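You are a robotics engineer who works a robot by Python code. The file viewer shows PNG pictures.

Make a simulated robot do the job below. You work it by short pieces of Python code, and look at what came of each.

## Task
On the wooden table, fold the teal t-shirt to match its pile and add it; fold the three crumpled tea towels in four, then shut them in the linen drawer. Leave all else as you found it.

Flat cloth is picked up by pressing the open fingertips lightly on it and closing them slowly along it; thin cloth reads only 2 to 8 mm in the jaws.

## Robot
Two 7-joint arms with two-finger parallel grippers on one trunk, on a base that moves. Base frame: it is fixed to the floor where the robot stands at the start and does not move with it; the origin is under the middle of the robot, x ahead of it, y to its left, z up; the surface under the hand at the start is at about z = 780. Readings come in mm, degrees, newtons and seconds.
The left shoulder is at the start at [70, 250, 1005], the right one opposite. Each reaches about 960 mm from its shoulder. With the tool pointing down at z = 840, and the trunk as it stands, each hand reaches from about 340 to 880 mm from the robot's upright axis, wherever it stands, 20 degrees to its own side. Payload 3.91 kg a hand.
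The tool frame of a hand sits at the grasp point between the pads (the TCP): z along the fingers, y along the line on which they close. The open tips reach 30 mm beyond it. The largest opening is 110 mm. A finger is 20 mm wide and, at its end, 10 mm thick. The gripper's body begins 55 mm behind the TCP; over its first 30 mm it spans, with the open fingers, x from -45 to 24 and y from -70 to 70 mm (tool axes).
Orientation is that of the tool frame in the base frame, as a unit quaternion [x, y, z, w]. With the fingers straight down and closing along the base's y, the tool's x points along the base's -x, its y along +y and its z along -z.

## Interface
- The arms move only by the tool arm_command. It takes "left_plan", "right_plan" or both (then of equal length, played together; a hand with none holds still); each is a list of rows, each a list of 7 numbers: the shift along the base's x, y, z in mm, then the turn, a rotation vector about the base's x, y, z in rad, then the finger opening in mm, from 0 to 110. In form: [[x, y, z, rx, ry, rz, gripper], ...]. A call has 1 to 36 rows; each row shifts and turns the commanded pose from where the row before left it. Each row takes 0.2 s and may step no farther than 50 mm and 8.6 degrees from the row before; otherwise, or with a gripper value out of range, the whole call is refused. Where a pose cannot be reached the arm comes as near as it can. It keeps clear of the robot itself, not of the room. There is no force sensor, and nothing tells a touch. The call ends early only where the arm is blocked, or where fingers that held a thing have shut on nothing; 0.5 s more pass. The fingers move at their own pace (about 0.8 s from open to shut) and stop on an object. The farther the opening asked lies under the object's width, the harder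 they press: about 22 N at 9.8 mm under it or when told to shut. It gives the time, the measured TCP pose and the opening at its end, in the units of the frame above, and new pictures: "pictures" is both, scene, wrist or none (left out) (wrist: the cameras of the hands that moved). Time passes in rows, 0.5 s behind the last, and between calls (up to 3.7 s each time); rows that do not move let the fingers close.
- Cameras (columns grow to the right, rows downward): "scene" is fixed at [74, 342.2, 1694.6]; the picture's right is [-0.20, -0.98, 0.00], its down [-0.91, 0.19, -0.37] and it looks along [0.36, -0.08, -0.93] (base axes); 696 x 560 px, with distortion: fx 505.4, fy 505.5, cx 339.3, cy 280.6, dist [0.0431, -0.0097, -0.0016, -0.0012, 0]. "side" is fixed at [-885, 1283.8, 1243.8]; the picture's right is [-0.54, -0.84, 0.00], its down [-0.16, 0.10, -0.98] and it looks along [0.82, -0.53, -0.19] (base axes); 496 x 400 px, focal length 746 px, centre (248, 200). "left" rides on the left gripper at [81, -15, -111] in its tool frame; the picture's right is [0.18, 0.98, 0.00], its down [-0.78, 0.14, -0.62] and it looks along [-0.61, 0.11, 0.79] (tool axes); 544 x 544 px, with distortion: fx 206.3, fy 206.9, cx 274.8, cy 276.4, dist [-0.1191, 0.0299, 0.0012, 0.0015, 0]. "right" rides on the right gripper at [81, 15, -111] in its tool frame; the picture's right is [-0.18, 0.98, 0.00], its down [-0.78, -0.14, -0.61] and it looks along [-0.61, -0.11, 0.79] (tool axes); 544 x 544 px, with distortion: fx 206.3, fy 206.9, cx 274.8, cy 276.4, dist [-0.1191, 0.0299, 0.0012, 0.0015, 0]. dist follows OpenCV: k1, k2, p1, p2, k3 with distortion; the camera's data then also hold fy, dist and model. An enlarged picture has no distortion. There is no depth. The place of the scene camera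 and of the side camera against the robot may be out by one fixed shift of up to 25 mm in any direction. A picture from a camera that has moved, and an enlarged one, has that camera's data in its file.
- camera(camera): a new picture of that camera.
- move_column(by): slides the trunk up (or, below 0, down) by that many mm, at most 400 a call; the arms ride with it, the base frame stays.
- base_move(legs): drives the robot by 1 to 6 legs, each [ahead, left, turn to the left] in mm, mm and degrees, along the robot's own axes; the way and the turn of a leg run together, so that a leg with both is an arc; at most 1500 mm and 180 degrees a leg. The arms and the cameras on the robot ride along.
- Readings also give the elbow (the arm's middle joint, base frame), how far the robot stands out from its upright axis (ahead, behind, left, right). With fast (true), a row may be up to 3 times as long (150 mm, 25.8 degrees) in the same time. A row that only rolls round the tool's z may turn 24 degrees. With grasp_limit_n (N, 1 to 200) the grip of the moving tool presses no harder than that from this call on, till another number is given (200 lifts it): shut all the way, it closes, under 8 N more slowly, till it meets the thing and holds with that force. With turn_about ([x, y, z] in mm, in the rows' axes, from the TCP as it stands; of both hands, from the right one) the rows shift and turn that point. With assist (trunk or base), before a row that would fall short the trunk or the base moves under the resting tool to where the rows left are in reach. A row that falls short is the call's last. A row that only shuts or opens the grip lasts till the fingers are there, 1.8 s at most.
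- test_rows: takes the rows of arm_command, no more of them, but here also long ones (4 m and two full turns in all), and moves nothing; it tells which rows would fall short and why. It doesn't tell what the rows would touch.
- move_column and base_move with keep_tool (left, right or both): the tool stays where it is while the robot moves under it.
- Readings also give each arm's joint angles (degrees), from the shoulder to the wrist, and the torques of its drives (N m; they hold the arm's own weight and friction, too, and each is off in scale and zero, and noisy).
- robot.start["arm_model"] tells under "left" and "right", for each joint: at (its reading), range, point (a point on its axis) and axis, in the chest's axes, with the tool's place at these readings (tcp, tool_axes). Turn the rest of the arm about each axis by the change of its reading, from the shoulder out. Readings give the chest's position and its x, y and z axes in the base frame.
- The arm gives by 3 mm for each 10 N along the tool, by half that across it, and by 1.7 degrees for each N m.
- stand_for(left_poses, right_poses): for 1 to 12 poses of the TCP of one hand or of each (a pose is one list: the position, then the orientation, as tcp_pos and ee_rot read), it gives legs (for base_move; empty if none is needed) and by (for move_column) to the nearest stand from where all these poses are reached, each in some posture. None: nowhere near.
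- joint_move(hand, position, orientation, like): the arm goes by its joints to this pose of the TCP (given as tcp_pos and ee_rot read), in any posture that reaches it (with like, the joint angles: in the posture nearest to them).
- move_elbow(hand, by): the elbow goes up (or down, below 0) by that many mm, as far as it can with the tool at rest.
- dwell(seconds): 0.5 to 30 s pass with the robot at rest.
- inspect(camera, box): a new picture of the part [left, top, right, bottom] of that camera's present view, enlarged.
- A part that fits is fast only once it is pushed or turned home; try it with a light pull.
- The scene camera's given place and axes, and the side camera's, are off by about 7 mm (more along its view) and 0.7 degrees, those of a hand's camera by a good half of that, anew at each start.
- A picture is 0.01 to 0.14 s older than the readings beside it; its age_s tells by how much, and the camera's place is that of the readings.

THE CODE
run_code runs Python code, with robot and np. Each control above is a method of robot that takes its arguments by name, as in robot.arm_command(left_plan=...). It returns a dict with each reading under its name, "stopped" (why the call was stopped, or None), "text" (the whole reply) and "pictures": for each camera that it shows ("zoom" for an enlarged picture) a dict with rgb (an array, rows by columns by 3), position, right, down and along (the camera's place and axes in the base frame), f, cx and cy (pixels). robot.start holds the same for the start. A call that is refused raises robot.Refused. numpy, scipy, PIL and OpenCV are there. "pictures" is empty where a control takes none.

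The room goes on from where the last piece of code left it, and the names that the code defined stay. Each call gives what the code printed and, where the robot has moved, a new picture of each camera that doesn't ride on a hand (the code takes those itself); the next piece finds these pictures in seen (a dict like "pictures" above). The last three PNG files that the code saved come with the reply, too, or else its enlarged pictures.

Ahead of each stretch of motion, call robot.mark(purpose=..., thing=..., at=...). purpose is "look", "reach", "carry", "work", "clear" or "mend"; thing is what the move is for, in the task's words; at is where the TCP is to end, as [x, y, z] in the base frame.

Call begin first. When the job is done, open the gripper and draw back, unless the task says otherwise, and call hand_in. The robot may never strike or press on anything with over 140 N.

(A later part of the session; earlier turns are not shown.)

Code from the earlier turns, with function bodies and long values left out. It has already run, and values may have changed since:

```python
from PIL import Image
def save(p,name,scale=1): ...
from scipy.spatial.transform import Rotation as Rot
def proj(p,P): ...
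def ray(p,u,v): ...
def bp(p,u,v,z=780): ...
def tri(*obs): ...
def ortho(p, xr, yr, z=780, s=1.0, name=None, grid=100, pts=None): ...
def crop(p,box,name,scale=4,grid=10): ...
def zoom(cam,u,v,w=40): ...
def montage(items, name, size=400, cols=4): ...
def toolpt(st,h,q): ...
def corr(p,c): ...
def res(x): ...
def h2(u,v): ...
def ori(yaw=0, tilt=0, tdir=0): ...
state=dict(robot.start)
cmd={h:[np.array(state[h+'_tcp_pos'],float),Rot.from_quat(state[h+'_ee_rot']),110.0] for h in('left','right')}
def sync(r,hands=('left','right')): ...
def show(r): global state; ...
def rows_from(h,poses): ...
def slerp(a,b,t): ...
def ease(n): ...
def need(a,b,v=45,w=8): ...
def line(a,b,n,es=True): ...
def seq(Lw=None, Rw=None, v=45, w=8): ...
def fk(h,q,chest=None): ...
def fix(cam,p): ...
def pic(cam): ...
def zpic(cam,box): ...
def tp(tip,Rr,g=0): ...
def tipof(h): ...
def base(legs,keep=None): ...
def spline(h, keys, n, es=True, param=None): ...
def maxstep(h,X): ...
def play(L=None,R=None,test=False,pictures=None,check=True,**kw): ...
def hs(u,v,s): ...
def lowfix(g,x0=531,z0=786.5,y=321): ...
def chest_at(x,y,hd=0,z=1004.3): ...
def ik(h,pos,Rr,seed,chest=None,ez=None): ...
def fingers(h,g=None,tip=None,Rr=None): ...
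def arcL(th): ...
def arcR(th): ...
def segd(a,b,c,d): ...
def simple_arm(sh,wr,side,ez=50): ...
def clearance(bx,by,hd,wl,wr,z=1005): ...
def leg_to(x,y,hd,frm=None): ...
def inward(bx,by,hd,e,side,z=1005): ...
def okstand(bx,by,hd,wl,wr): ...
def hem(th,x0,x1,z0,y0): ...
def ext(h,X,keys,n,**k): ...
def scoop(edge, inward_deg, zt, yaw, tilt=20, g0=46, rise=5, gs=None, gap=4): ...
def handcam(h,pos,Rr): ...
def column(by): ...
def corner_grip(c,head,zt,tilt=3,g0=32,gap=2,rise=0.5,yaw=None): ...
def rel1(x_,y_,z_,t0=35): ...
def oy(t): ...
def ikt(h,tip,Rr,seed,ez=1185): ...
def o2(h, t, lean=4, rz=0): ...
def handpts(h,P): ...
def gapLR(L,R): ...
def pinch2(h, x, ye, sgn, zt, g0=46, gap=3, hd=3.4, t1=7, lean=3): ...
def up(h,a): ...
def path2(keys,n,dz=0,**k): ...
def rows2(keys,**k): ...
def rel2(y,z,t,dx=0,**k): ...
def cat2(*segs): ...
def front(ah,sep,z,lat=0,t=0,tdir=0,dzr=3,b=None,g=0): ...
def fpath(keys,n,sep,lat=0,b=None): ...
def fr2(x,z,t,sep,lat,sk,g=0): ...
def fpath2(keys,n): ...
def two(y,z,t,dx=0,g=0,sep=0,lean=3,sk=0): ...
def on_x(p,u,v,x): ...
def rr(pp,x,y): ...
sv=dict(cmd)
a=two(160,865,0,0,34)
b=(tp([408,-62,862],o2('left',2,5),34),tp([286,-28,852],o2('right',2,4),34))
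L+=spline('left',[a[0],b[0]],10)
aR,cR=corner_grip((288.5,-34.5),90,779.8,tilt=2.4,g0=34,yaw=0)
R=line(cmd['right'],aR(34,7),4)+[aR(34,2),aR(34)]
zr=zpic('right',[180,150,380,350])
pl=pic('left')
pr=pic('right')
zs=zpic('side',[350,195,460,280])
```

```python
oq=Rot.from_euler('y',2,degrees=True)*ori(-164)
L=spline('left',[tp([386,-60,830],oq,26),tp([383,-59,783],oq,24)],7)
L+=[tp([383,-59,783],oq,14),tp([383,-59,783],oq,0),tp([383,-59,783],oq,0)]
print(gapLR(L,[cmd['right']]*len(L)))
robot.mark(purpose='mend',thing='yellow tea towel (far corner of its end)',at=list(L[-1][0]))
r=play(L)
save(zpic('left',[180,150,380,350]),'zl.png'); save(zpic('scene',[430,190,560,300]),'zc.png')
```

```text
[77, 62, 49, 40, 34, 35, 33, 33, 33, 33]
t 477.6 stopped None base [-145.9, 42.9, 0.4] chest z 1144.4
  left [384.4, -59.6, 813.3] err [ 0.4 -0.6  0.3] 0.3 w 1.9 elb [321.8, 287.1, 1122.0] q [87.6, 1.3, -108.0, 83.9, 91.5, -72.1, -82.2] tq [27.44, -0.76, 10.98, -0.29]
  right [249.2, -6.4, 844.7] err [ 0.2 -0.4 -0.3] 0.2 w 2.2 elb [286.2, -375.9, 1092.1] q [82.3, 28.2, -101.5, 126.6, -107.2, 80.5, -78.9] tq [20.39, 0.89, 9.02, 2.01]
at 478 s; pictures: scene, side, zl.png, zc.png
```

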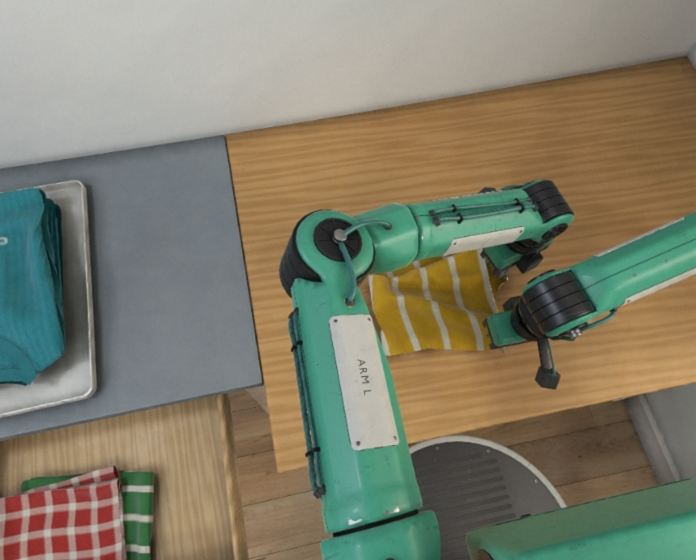

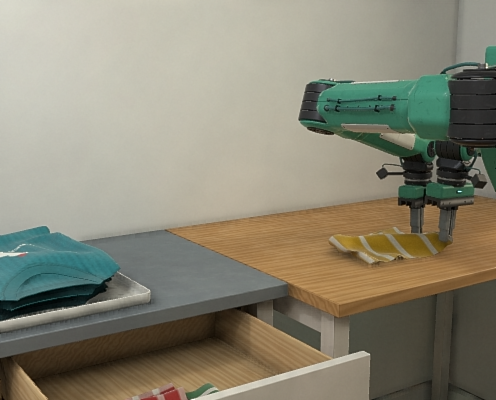

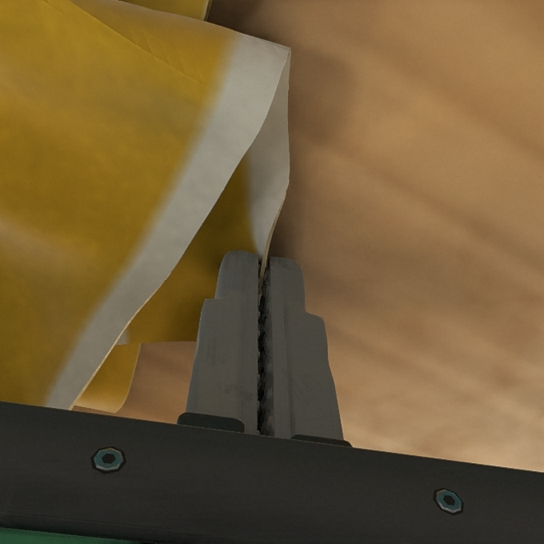

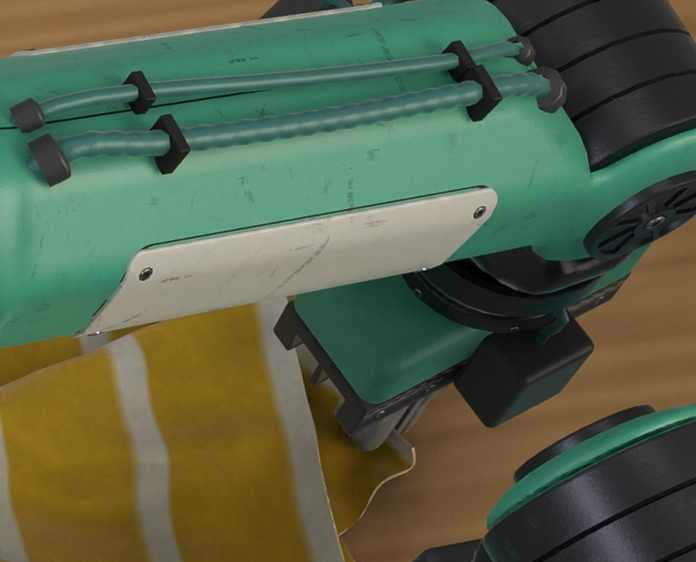

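```python
robot.mark(purpose='mend',thing='yellow tea towel: open it out again',at=[520,205,1320])
column(125)
zl=(cmd['left'][0]+cmd['left'][1].apply([0,0,30]))[2]; print(zl)
KL=[tp([430,-45,1000],ori(-120),0),tp([490,40,1130],ori(-60),0),tp([515,195,1290],ori(0),0)]
KR=[tp([250,25,1010],ori(0),0),tp([250,85,1135],ori(0),0),tp([250,195,1293],ori(0),0)]
par=[0,44,104,164]
L=spline('left',KL,25,param=par); R=spline('right',KR,25,param=par)
print(maxstep('left',L),min(gapLR(L,R)),[round(np.linalg.norm(l[0]-r_[0])) for l,r_ in zip(L,R)])
r=play(L,R)
zs=zpic('side',[236,0,496,280]); save(zs,'z.png',1.6)
Image.fromarray(np.hstack([pic('left')['rgb'],pic('right')['rgb']])).save('lr.png')
```

```text
t 479.8 stopped None base [-145.9, 42.9, 0.4] chest z 1274.3
  left [384.4, -59.9, 936.9] err [0. 0. 0.] 0.0 w 1.9 elb [322.0, 286.0, 1249.1] q [87.3, 1.1, -108.6, 83.7, 91.4, -71.5, -82.2] tq [27.95, -0.12, 11.45, 0.17]
  right [249.1, -6.7, 968.3] err [0. 0. 0.] 0.0 w 2.2 elb [286.1, -374.9, 1218.0] q [81.7, 28.2, -101.9, 126.5, -108.1, 80.2, -78.8] tq [19.81, 1.44, 8.9, 2.81]
906.9226308401724
(np.float64(28.7), np.float64(6.9)) 33 [152, 159, 166, 173, 180, 187, 194, 201, 208, 214, 221, 227, 232, 237, 242, 245, 248, 251, 254, 257, 259, 261, 263, 265, 265]
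t 486.1 stopped None base [-145.9, 42.9, 0.4] chest z 1272.6
  left [514.8, 195.4, 1320.5] err [-0.2  0.4  0.5] 0.6 w 1.9 elb [244.1, 444.8, 1458.0] q [120.7, 24.5, -104.4, 73.1, 116.4, -97.7, 46.3] tq [27.97, -0.9, 9.51, -2.76]
  right [250.8, 195.2, 1324.5] err [0.8 0.2 1.5] 0.5 w 2.2 elb [288.0, -166.9, 1442.0] q [114.4, -2.4, -76.8, 91.7, -65.2, 100.0, -80.6] tq [19.66, 4.83, 10.11, -4.02]
at 486 s; pictures: scene, side, z.png, lr.png
```

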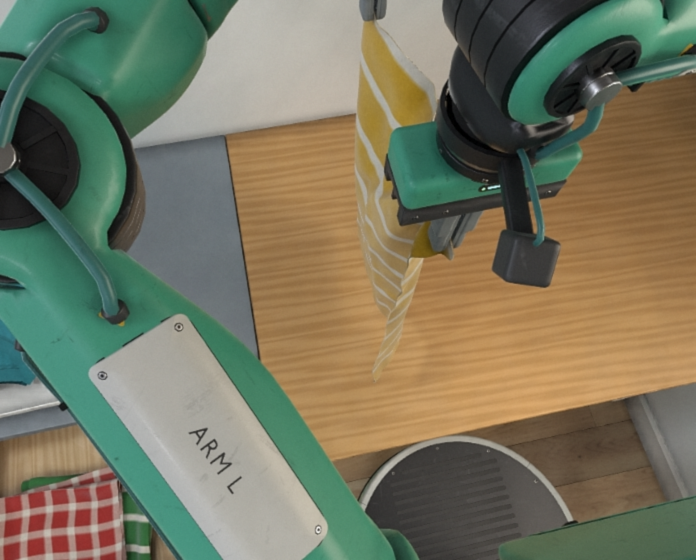

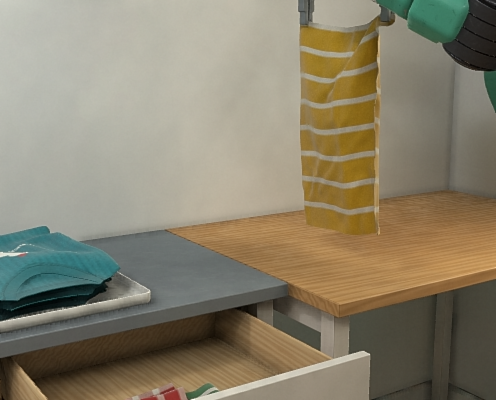

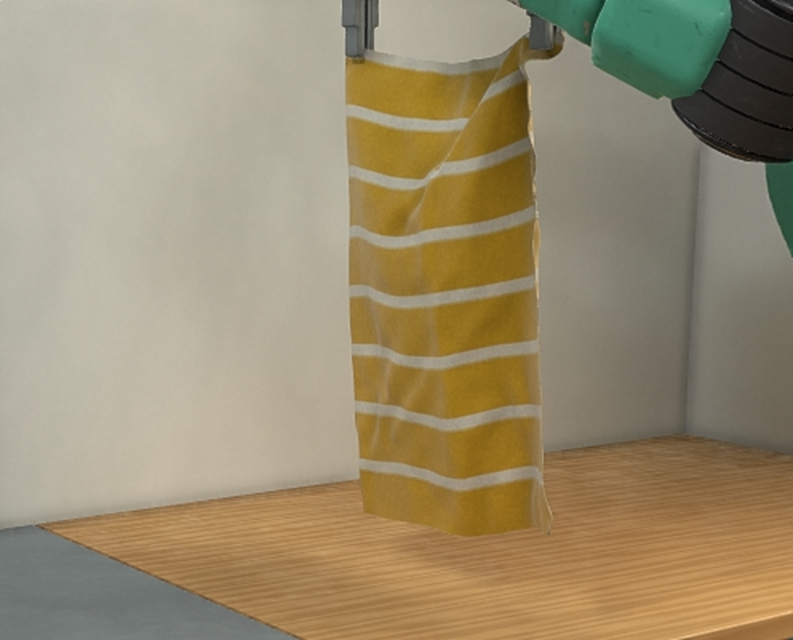

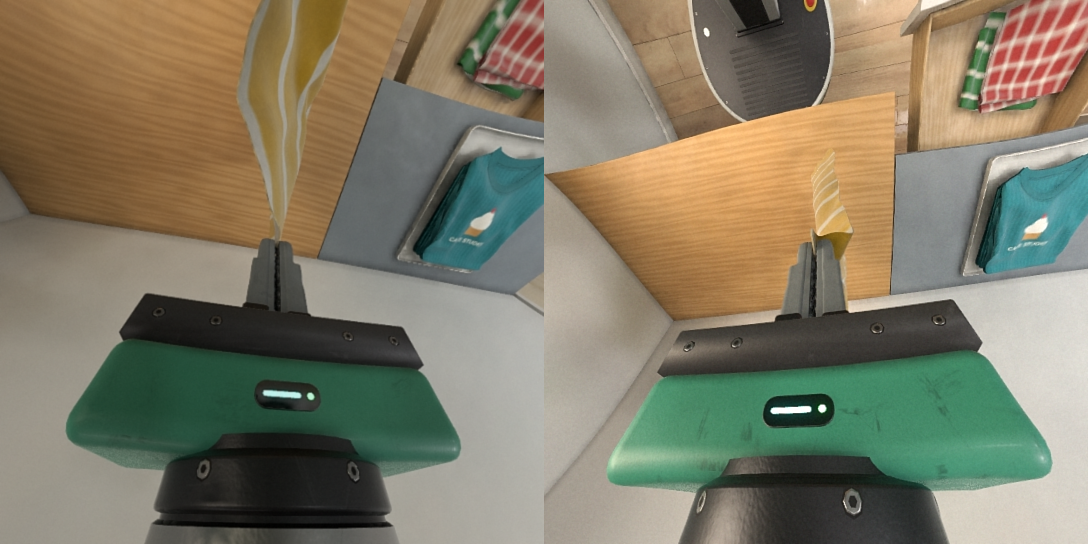

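```python
ps=pic('scene'); B,e=tri((zs,549/1.6,533/1.6),(ps,376,381)); print(B,e)
Lh=float(np.clip(1291-B[2],452,466)); print(Lh)
XL,XR=528,250
def two(y,z,t,dx=0,g=0,sep=0,sk=0):
    o=ori(0,abs(t),90 if t>=0 else 270)
    return tp([XL+dx+sep/2,y+sk,z],o,g),tp([XR+dx-sep/2,y-sk,z+3],o,g)
y0=213; dh=Lh-460
keys=[(y0-d,780+h+dh*h/460,t) for d,h,t in((35,450,0),(110,400,0),(205,352,0),(282,305,1),(312,240,2),(320,187,3))]
L,R=cat2(([(y0,780+Lh+8,0)],4),(keys,17)); print(maxstep('left',L))
robot.mark(purpose='work',thing='yellow striped tea towel: lay it out',at=list(L[-1][0]))
r=play(L,R)
ps=pic('scene'); ortho(ps,(180,620),(-150,300),z=782,s=1.8,name='o.png',grid=50)
save(zpic('side',[280,110,490,290]),'z.png',1.6)
```

```text
[206.887 223.02  868.977] [10.4, 10.4]
452.0
(np.float64(29.4), np.float64(0.5))
t 495.6 stopped None base [-145.9, 42.9, 0.4] chest z 1272.8
  left [527.8, -108.1, 994.8] err [-0.2  0.5  1.1] 0.4 w 1.9 elb [303.1, 169.0, 1272.9] q [91.1, -15.9, -112.4, 42.4, 106.2, -78.2, 55.5] tq [30.34, 0.15, 7.36, -1.92]
  right [250.2, -107.6, 998.0] err [0.2 1.  1.3] 0.4 w 2.2 elb [217.1, -481.0, 1244.0] q [84.9, 46.5, -100.5, 133.5, -102.5, 79.5, -91.5] tq [17.83, 2.22, 8.96, 2.45]
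at 496 s; pictures: scene, side, o.png, z.png
```

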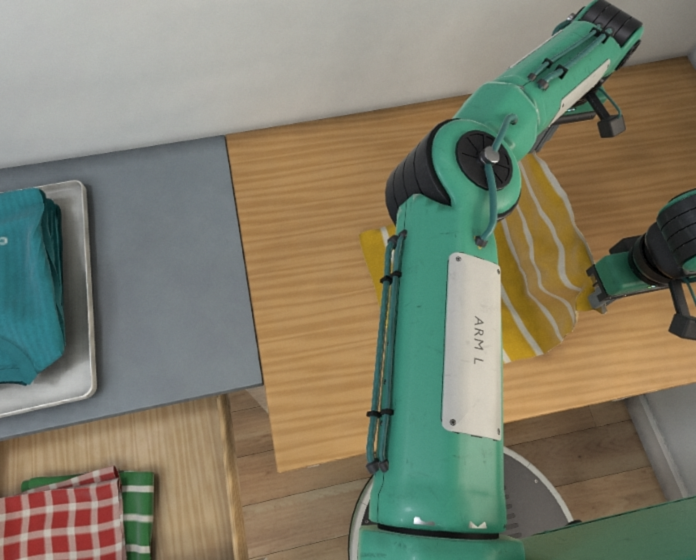

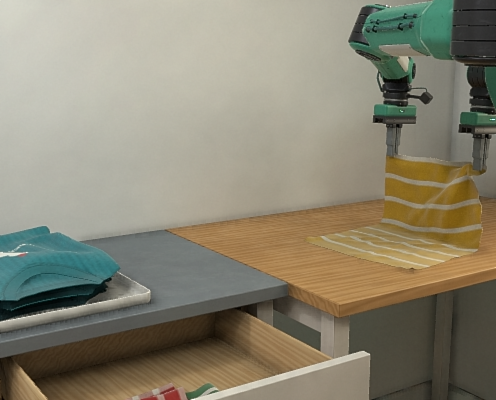

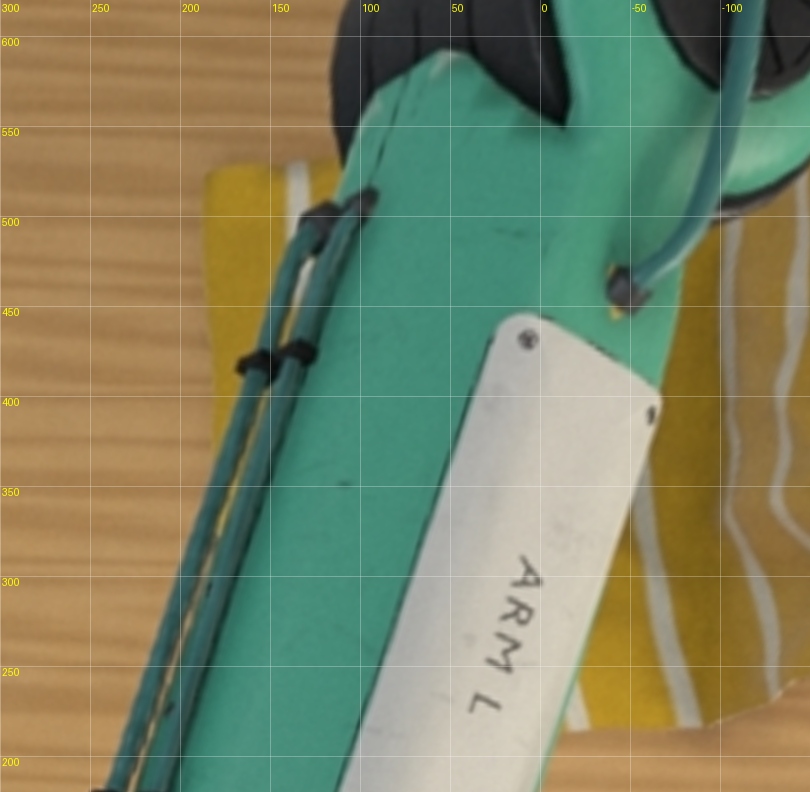

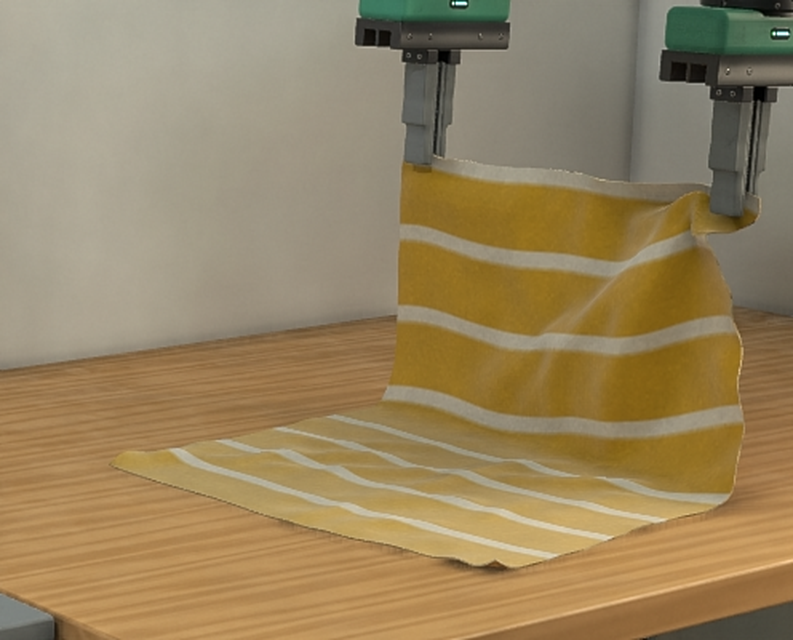

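```python
zs=zpic('side',[280,110,490,290]); print(bp(zs,513/1.6,568/1.6,781),bp(zs,112/1.6,466/1.6,781))
L,R=path2([(-56,970,0,-4),(14,955,-8,-8),(84,908,-16,-12),(128,852,-22,-14),(141,828,-25,-14)],13); print(maxstep('left',L))
robot.mark(purpose='work',thing='yellow striped tea towel: first fold',at=list(L[-1][0]))
r=play(L,R)
pl=pic('left'); pr=pic('right')
ortho(pl,(190,560),(-100,240),z=783,s=2.2,name='ol.png',grid=20,pts=fingers('left')); ortho(pr,(190,560),(-100,240),z=783,s=2.2,name='or.png',grid=20,pts=fingers('right'))
save(zpic('side',[280,160,490,290]),'z.png',1.6)
```

```text
[189.606 139.822 781.   ] [514.502 191.044 781.   ]
(np.float64(27.4), np.float64(2.8))
t 500.0 stopped None base [-145.9, 42.9, 0.4] chest z 1273.0
  left [513.6, 155.2, 855.9] err [-0.4  1.5  0.7] 0.5 w 1.9 elb [273.9, 469.1, 1194.0] q [78.4, 28.2, -108.6, 74.5, 107.9, -47.4, 35.6] tq [29.12, 0.94, 10.26, 1.03]
  right [236.2, 154.0, 859.8] err [0.2 0.3 1.6] 0.5 w 1.9 elb [298.1, -110.0, 1159.1] q [74.0, -10.8, -111.9, 87.4, -100.4, 95.3, -76.4] tq [20.46, -3.5, 9.19, 2.05]
at 500 s; pictures: scene, side, ol.png, or.png, z.png
```

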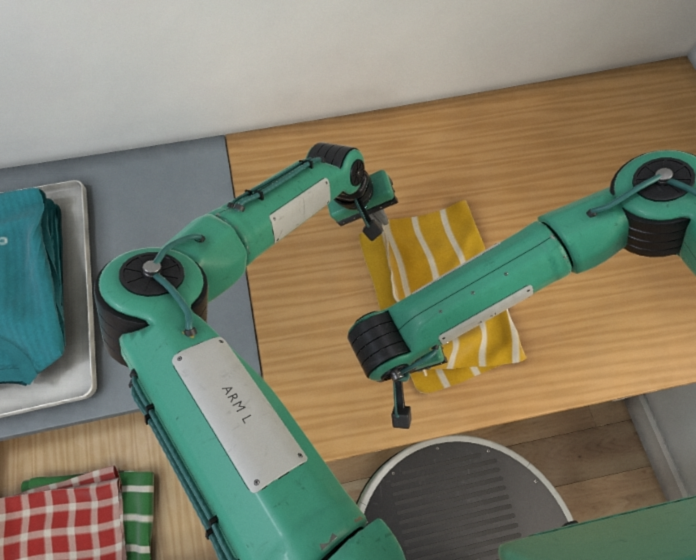

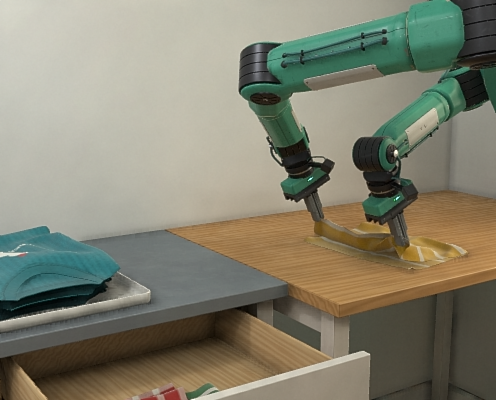

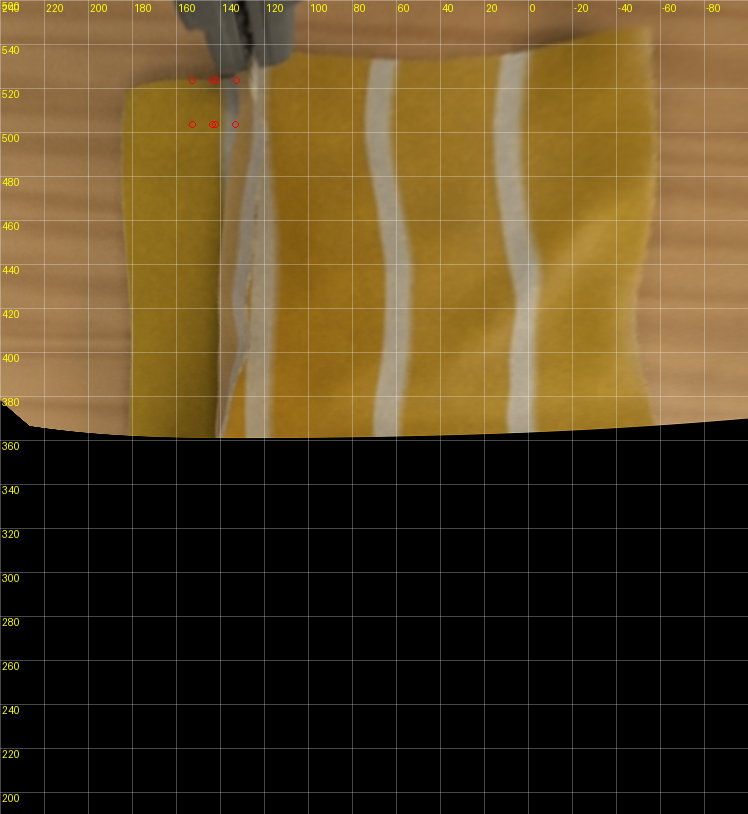

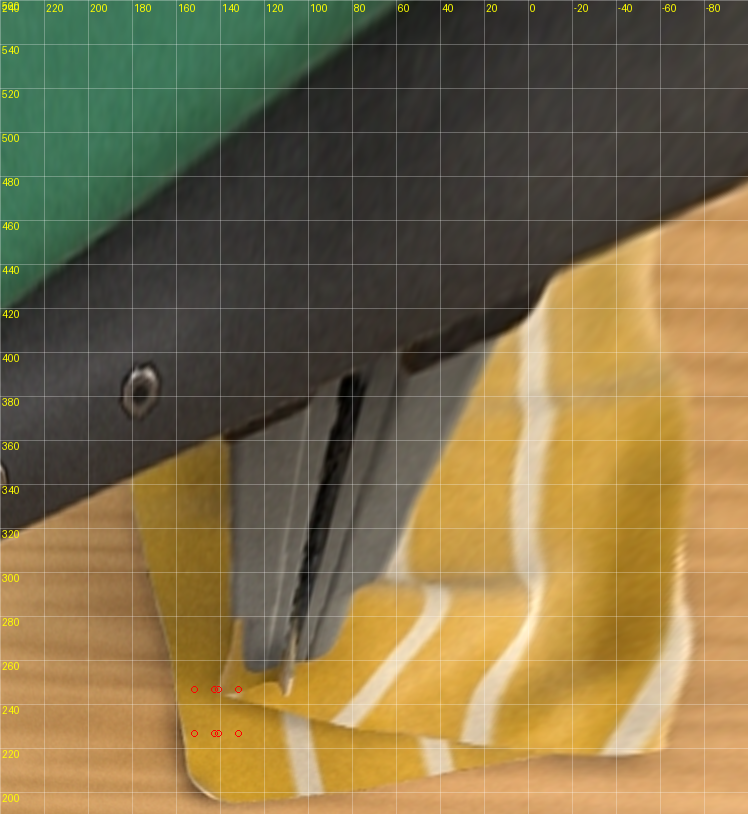

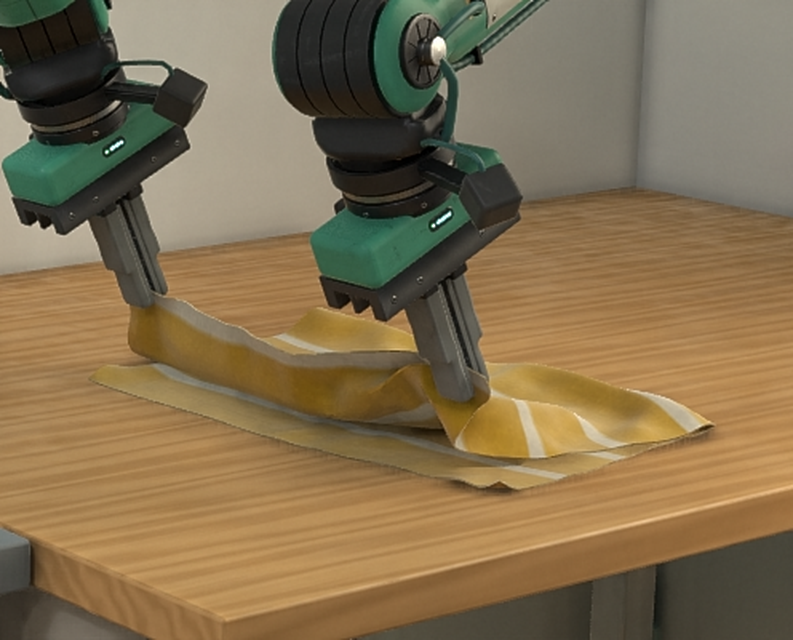

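```python
oy0=lambda t: ori(0,t,270)
L=line(cmd['left'],tp([513,150,818],oy0(27),0),3); R=line(cmd['right'],tp([219,134,838],oy0(25),0),3)
r=play(L,R)
pr=pic('right'); ortho(pr,(170,460),(-100,240),z=783,s=2.4,name='or.png',grid=20,pts=fingers('right'))
save(zpic('side',[300,180,480,290]),'z.png',1.8)
```

```text
t 501.4 stopped None base [-145.9, 42.9, 0.4] chest z 1273.0
  left [511.1, 164.2, 845.7] err [-1.9  0.6  1. ] 0.7 w 1.9 elb [266.9, 476.0, 1182.0] q [76.2, 29.5, -106.8, 73.6, 109.6, -47.2, 31.7] tq [30.62, 1.32, 11.55, -1.16]
  right [220.7, 147.0, 867.1] err [1.7 0.3 1.9] 0.5 w 1.9 elb [299.9, -113.8, 1161.0] q [74.3, -10.3, -111.8, 90.8, -99.9, 96.2, -73.7] tq [16.83, -4.91, 9.89, 3.38]
at 501 s; pictures: scene, side, or.png, z.png
```

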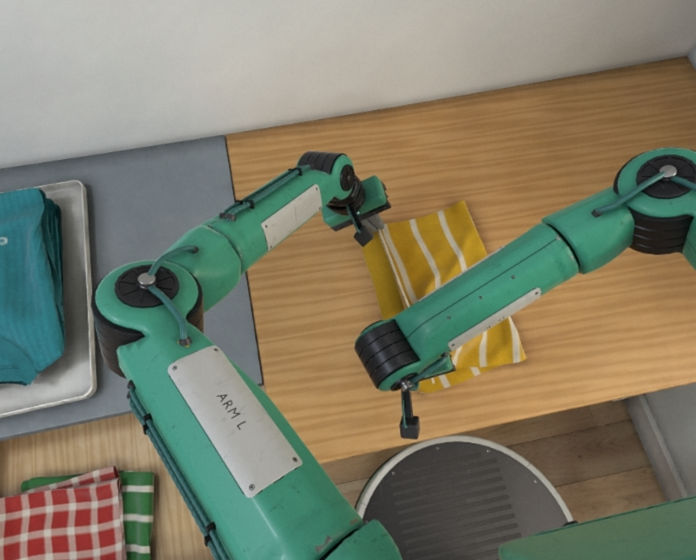

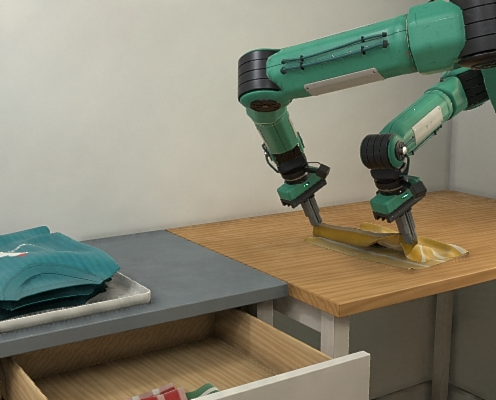

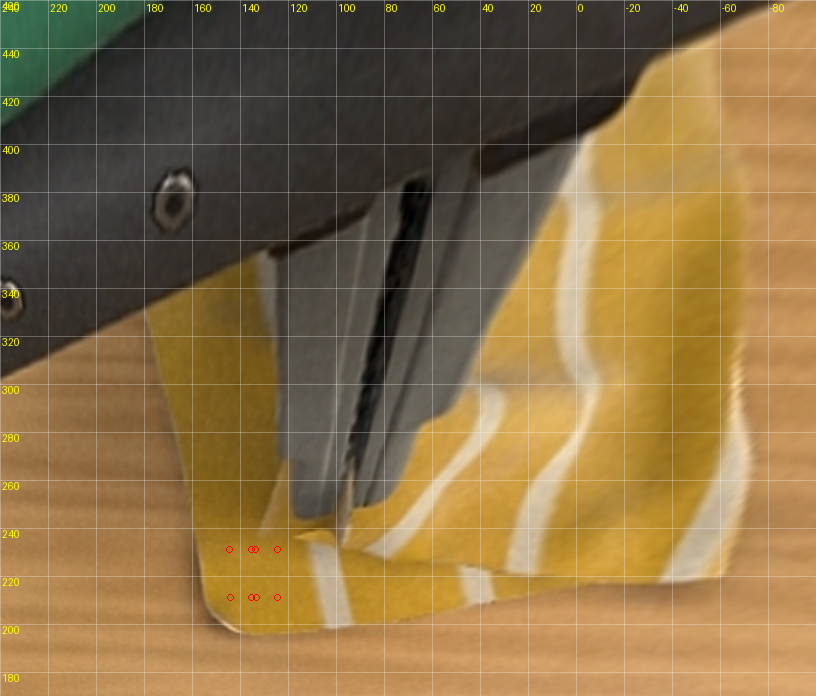

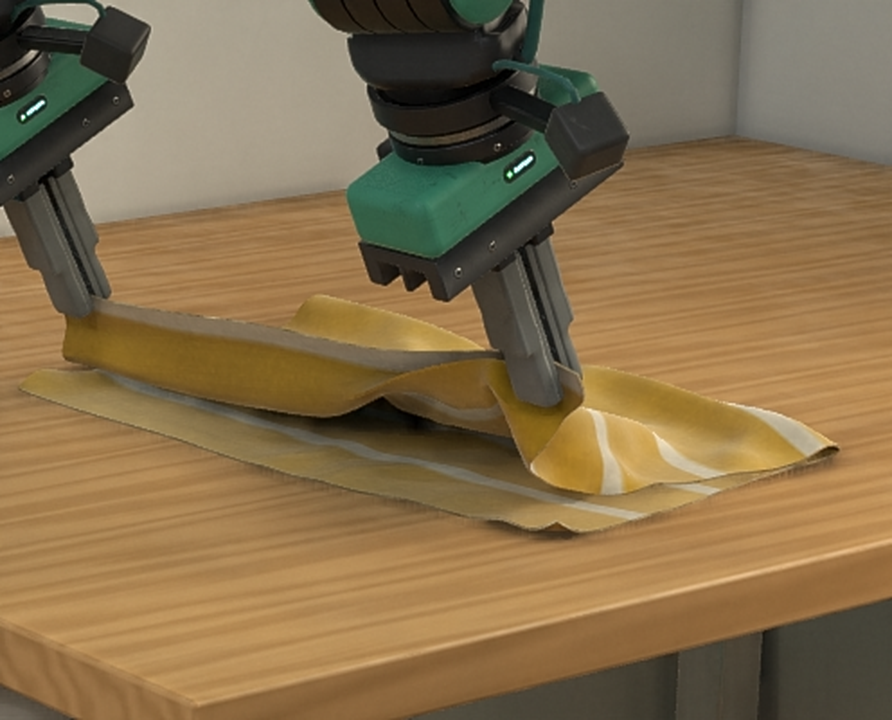

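```python
def pair(dy,dz,t,g): return tp([511,166+dy,790+dz],oy0(t),g),tp([223,146+dy,794+dz],oy0(t),g)
K=[pair(-7,16,28,0),pair(-2,5,29,0),pair(0,0,29,0)]+[pair(a_,b_,29-c_,g) for a_,b_,c_,g in((0,2,1,14),(4,5,4,26),(19,6,10,28),(33,11,16,28),(36,36,23,30))]
robot.mark(purpose='work',thing='yellow striped tea towel: lay the edge down and let go',at=list(K[-1][0][0]))
r=play([k[0] for k in K],[k[1] for k in K])
pl=pic('left'); pr=pic('right')
ortho(pl,(330,580),(-100,240),z=786,s=2.2,name='ol.png',grid=20); ortho(pr,(170,460),(-100,240),z=786,s=2.2,name='or.png',grid=20)
save(zpic('side',[300,180,480,290]),'z.png',1.8)
```

```text
t 503.7 stopped None base [-145.9, 43.0, 0.4] chest z 1273.3
  left [510.5, 207.1, 857.2] err [-0.5  2.   1.4] 0.5 w 30.2 elb [286.1, 456.8, 1235.1] q [85.4, 26.2, -118.1, 76.6, 97.3, -55.6, 47.7] tq [29.53, -0.19, 9.88, -0.26]
  right [222.8, 186.3, 861.1] err [-0.2  1.2  1.3] 0.4 w 30.2 elb [301.8, -143.1, 1150.1] q [72.8, -6.0, -108.5, 95.0, -107.8, 81.4, -73.8] tq [19.58, -2.07, 9.46, 2.88]
at 504 s; pictures: scene, side, ol.png, or.png, z.png
```

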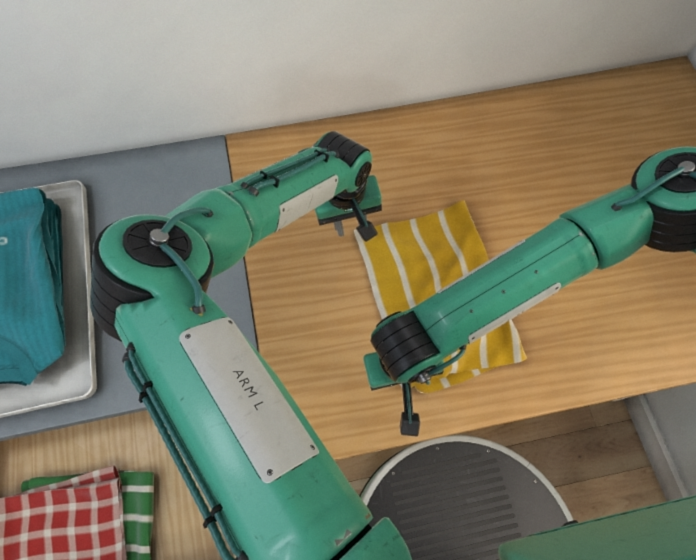

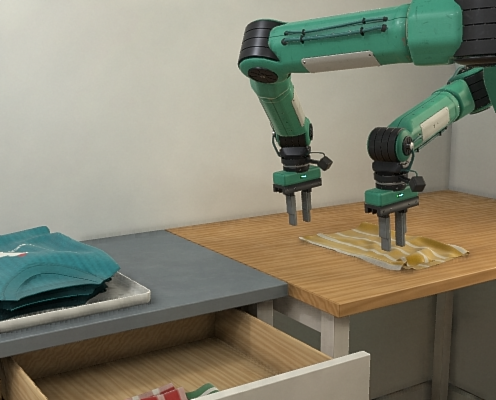

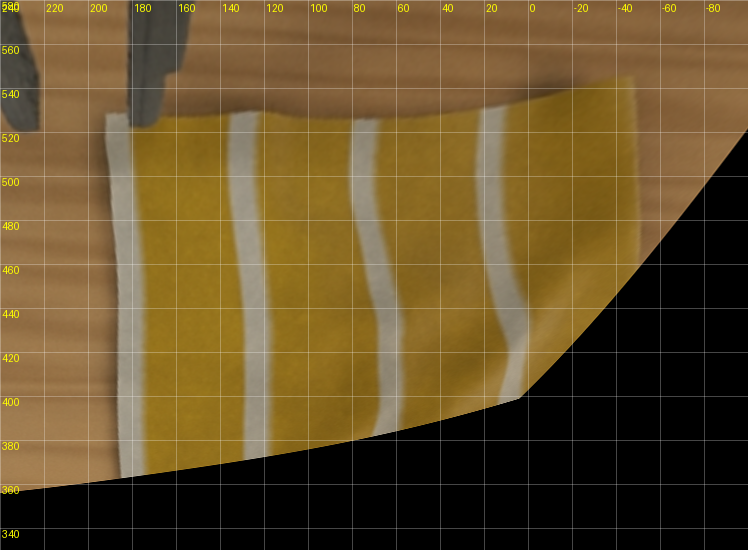

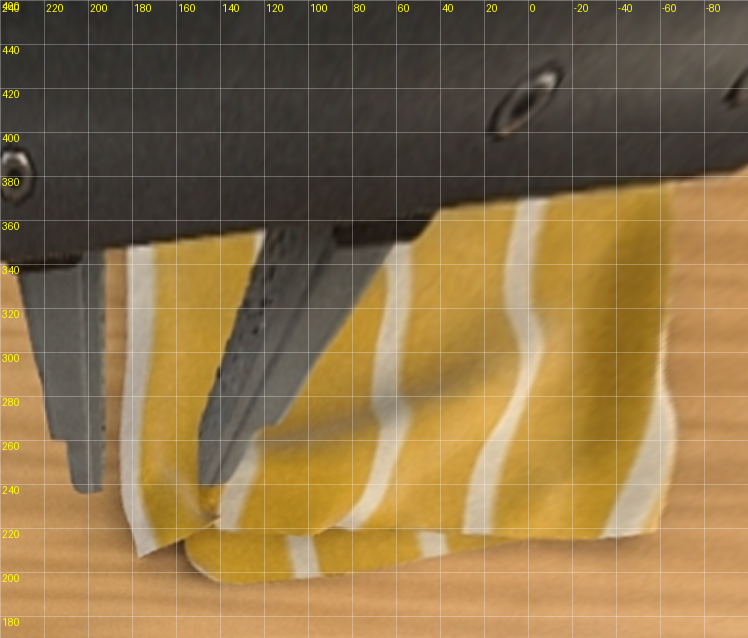

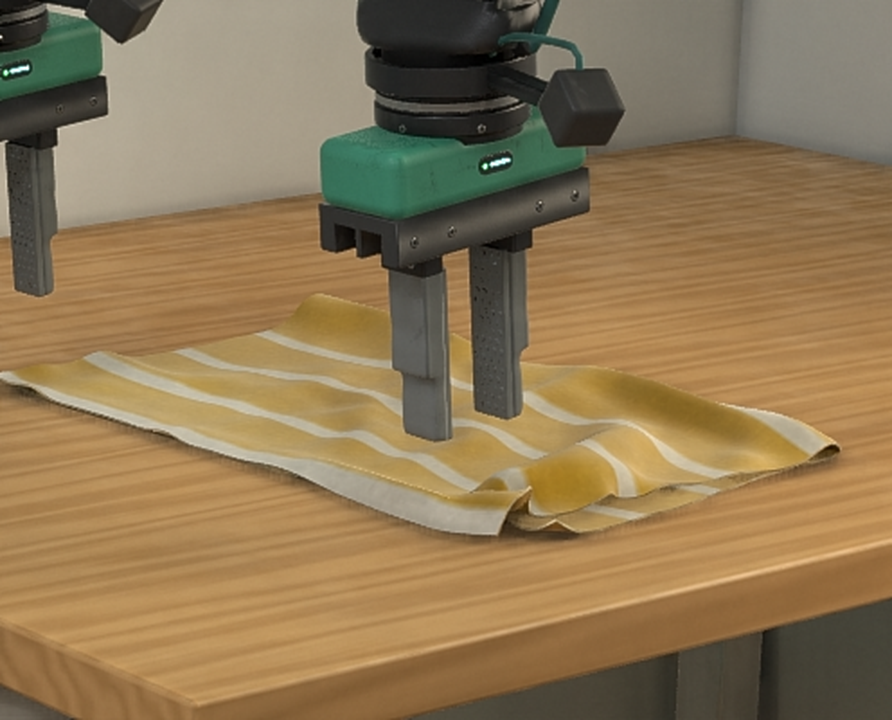

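```python
print({k:state[k] for k in state if 'torque' not in k})
ps=pic('scene'); save(ps,'s.png',1.5)
z=zpic('scene',[280,200,620,480]); ortho(z,(140,620),(-150,300),z=783,s=2.2,name='o.png',grid=50)
save(pic('left'),'l.png',1.5)
```

```text
{'stopped': None, 'text': "clock: 503.7\nleft_tcp_pos: [510.5, 207.1, 857.2]\nleft_ee_rot: [0.001, 0.999, -0.049, -0.002]\nleft_gripper_width: 30.2\nleft_joint angles: [85.4, 26.2, -118.1, 76.6, 97.3, -55.6, 47.7]\nleft_joint torques: [29.53, -0.19, 9.88, -0.26, 0.08, 0.05, 0.06]\nleft_elbow: [286.1, 456.8, 1235.1]\nright_tcp_pos: [222.8, 186.3, 861.1]\nright_ee_rot: [-0.003, 0.999, -0.052, 0.001]\nright_gripper_width: 30.2\nright_joint angles: [72.8, -6.0, -108.5, 95.0, -107.8, 81.4, -73.8]\nright_joint torques: [19.58, -2.07, 9.46, 2.88, 0.01, 0.21, 0.08]\nright_elbow: [301.8, -143.1, 1150.1]\nleft joints allow a turn about the tool's z of: [220.0, -130.0]\nright joints allow a turn about the tool's z of: [270.0, -100.0]\ntrunk travel left (down, up): [-708.0, 232.0]\nrobot x, y, heading: [-145.9, 43.0, 0.4]\nstands out: [720.0, 290.0, 500.0, 310.0]\nchest position: [-139.9, 44.4, 1273.3]\nchest axes: [[1.0, 0.0085, -0.0044], [-0.0085, 1.0, -0.0012], [0.0043, 0.0013, 1.0]]", 'clock': 503.7, 'left_tcp_pos': [510.5, 207.1, 857.2], 'left_ee_rot': [0.001, 0.999, -0.049, -0.002], 'left_gripper_width': 30.2, 'left_joint angles': [85.4, 26.2, -118.1, 76.6, 97.3, -55.6, 47.7], 'left_elbow': [286.1, 456.8, 1235.1], 'right_tcp_pos': [222.8, 186.3, 861.1], 'right_ee_rot': [-0.003, 0.999, -0.052, 0.001], 'right_gripper_width': 30.2, 'right_joint angles': [72.8, -6.0, -108.5, 95.0, -107.8, 81.4, -73.8], 'right_elbow': [301.8, -143.1, 1150.1], "left joints allow a turn about the tool's z of": [220.0, -130.0], "right joints allow a turn about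 the tool's z of": [270.0, -100.0], 'trunk travel left (down, up)': [-708.0, 232.0], 'robot x, y, heading': [-145.9, 43.0, 0.4], 'stands out': [720.0, 290.0, 500.0, 310.0], 'chest position': [-139.9, 44.4, 1273.3], 'chest axes': [[1.0, 0.0085, -0.0044], [-0.0085, 1.0, -0.0012], [0.0043, 0.0013, 1.0]], 'pictures': {}}
at 504 s; pictures: s.png, o.png, l.png
```

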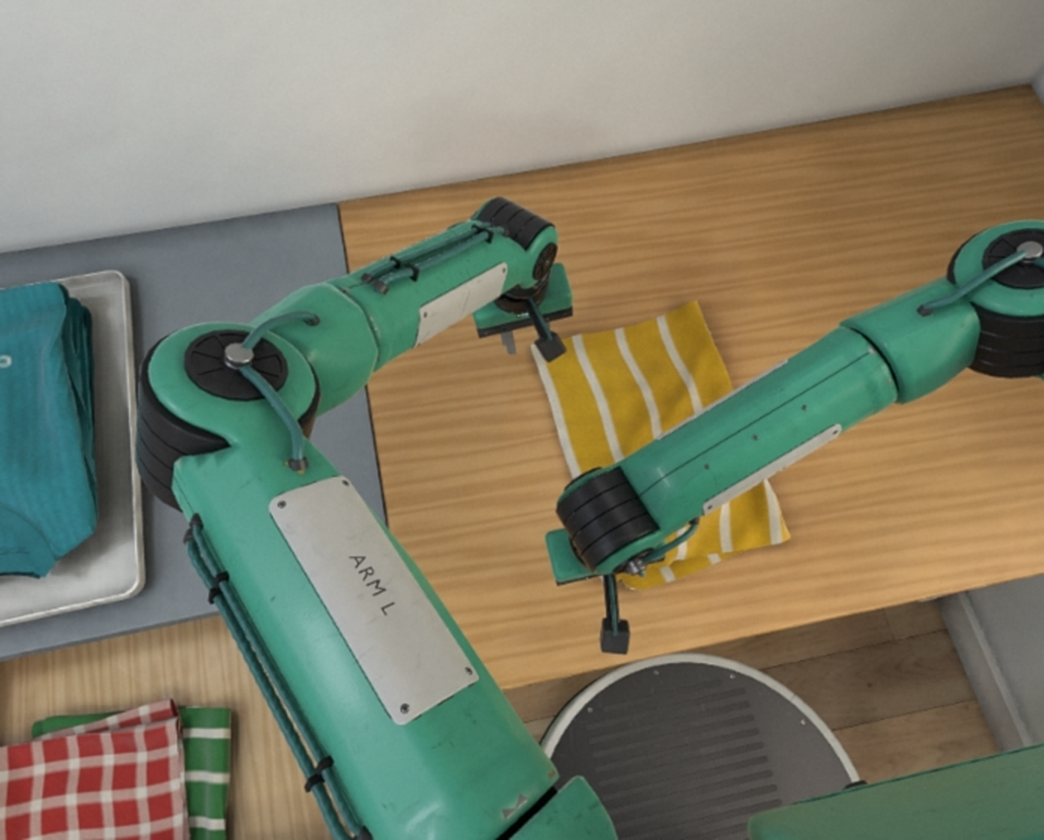

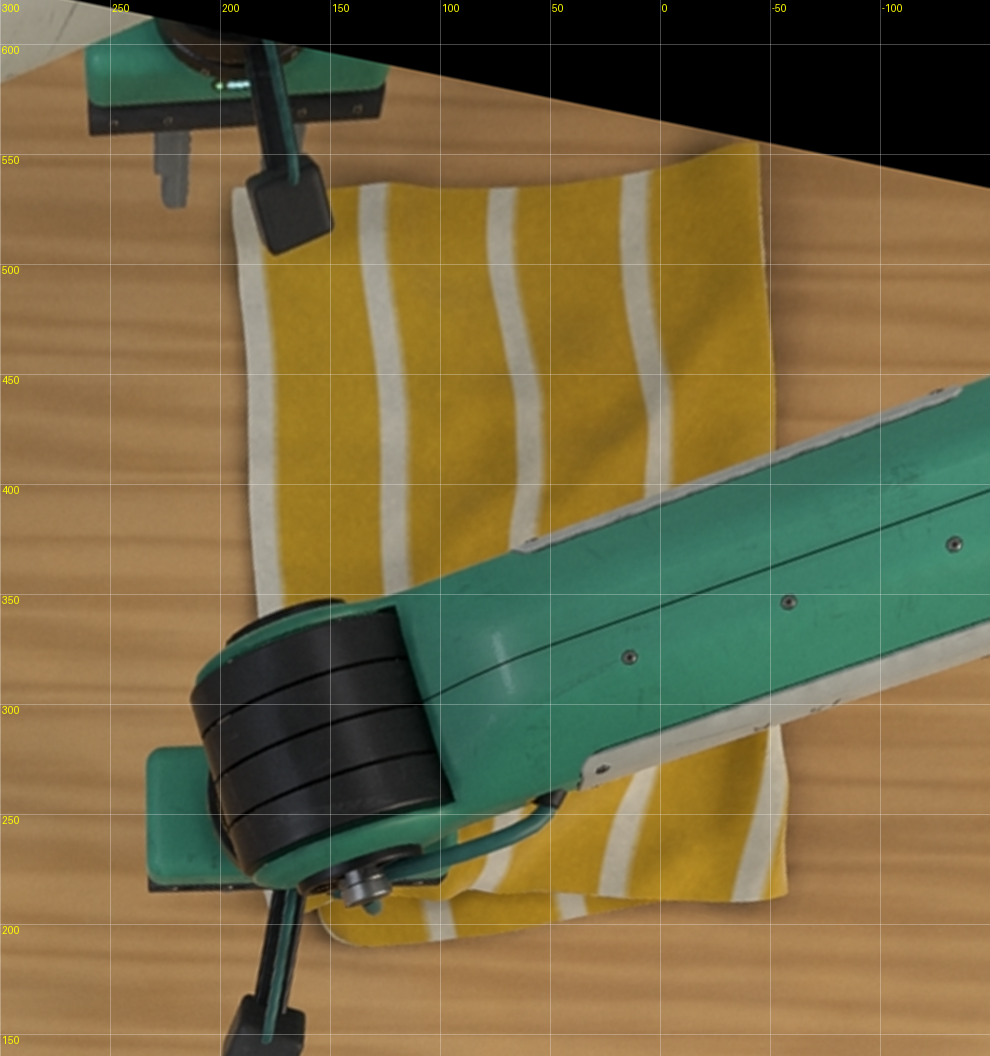

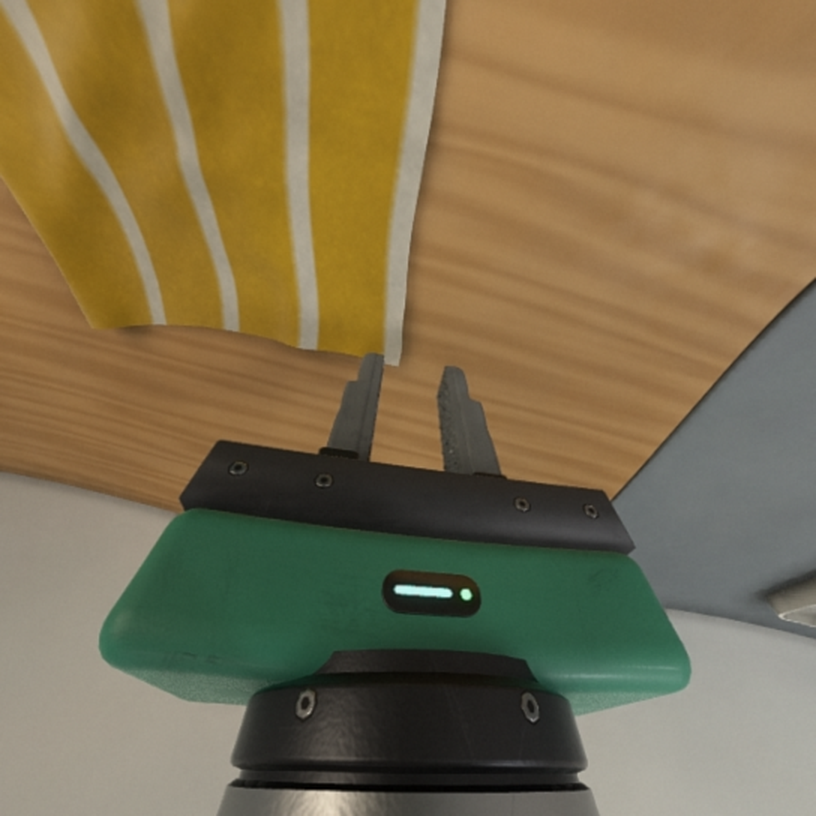

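```python
def pinchx(h,xe,y,zt,g0=50,gap=3,hd=3.1,t1=7,rz=0):
    # cloth lies toward -x of the edge
    Rz=Rot.from_euler('z',rz,degrees=True); n=Rz.apply([-1,0,0])
    def at(g,dz=0):
        t=min(t1,np.degrees(np.arcsin(hd/(g+10)))); o=Rz*ori(-90,t,180); tr=np.radians(t)
        outer=np.array([xe,y,zt+10*np.sin(tr)-0.6])+n*(-gap+(g0-g)*0.9)
        return tp(outer+n*g/2*np.cos(tr)+[0,0,g/2*np.sin(tr)+dz],o,g)
    cl=[at(g) for g in np.arange(g0-7,11,-7.)]
    last=at(10); cl+=[(last[0],last[1],0)]*2
    return at,cl
def fx(x,y,z,t,g=0): return tp([x,y,z],ori(-90,abs(t),0 if t>=0 else 180),g)
atL,clL=pinchx('left',529,168,776.3); atR,clR=pinchx('right',540,-26,779.8)
L=spline('left',[atL(50,40)],12); R=spline('right',[tp([370,60,850],ori(-45,0,0),42),atR(50,40)],12)
print(gapLR(L,R),maxstep('left',L),maxstep('right',R))
L2=L+[atL(50,0),fx(440,168,890,5),fx(360,168,915,12),fx(270,168,870,20),fx(222,168,795,26),fx(190,168,830,45)]
R2=R+[atR(50,0),fx(440,-26,890,5),fx(360,-26,915,12),fx(270,-26,870,20),fx(222,-26,795,26),fx(190,-26,830,45)]
r=play(L2,R2,test=True)
for h,X in(('left',L2),('right',R2)):
    q=np.array(state[h+'_joint angles'])
    for P in X[::1]:
        q,e,pts=ik(h,P[0],P[1],q)
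        if any(P is Z for Z in X[11:]): print(h,P[0].round(),q,e,np.round(pts[3]))
z=zpic('left',[40,130,330,290]); save(z,'z.png')
```

```text
[133, 91, 77, 70, 56, 56, 48, 32, 53, 47, 55, 63] (np.float64(3.5), np.float64(8.2)) (np.float64(37.0), np.float64(8.2))
every row is in reach
left [509. 168. 847.] [  82.8   19.2 -116.    70.8   95.4  -62.7  -39.2] 0.0 [ 303.  411. 1216.]
left [509. 168. 807.] [  79.    17.4 -116.7   66.4   94.6  -60.3  -40.9] 0.0 [ 302.  399. 1191.]
left [437. 168. 920.] [  91.4   28.4 -116.9   97.7   82.3  -62.1  -18.5] 0.0 [ 284.  471. 1273.]
left [354. 168. 944.] [  93.2   33.5 -117.5  117.7   66.7  -65.6    0.6] 0.0 [ 266.  502. 1284.]
left [260. 168. 898.] [  83.    33.5 -121.3  131.    40.7  -74.6   20.7] 0.0 [ 262.  503. 1221.]
left [209. 168. 822.] [  70.2   30.1 -127.9  129.2   19.2  -80.7   30.7] 0.0 [ 252.  483. 1142.]
left [169. 168. 851.] [  63.2   25.  -134.7  135.    -3.8 -104.3   38.4] 0.0 [ 246.  452. 1095.]
right [520. -26. 851.] [  71.5   16.1  -94.8   65.7 -100.3   75.7  -38. ] 0.0 [ 299. -296. 1147.]
right [520. -26. 811.] [  68.5   14.2  -95.7   61.1 -101.3   72.6  -40. ] 0.0 [ 294. -283. 1127.]
right [437. -26. 920.] [  75.1   26.4  -94.7   95.2 -109.4   78.6  -18. ] 0.0 [ 285. -364. 1177.]
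right [354. -26. 944.] [  74.9   30.6  -95.9  114.8 -119.7   82.8   -2.2] 0.0 [ 272. -391. 1179.]
right [260. -26. 898.] [  66.7   30.1 -103.2  127.6 -141.    88.2   13.6] 0.0 [ 255. -388. 1128.]
right [209. -26. 822.] [  57.2   27.5 -112.8  125.8 -161.    89.4   21.4] 0.0 [ 232. -373. 1070.]
right [169. -26. 851.] [  74.3    2.9 -142.7  131.1 -164.   105.3   60. ] 0.0 [ 310. -212. 1149.]
at 504 s; pictures: scene, side, z.png
```

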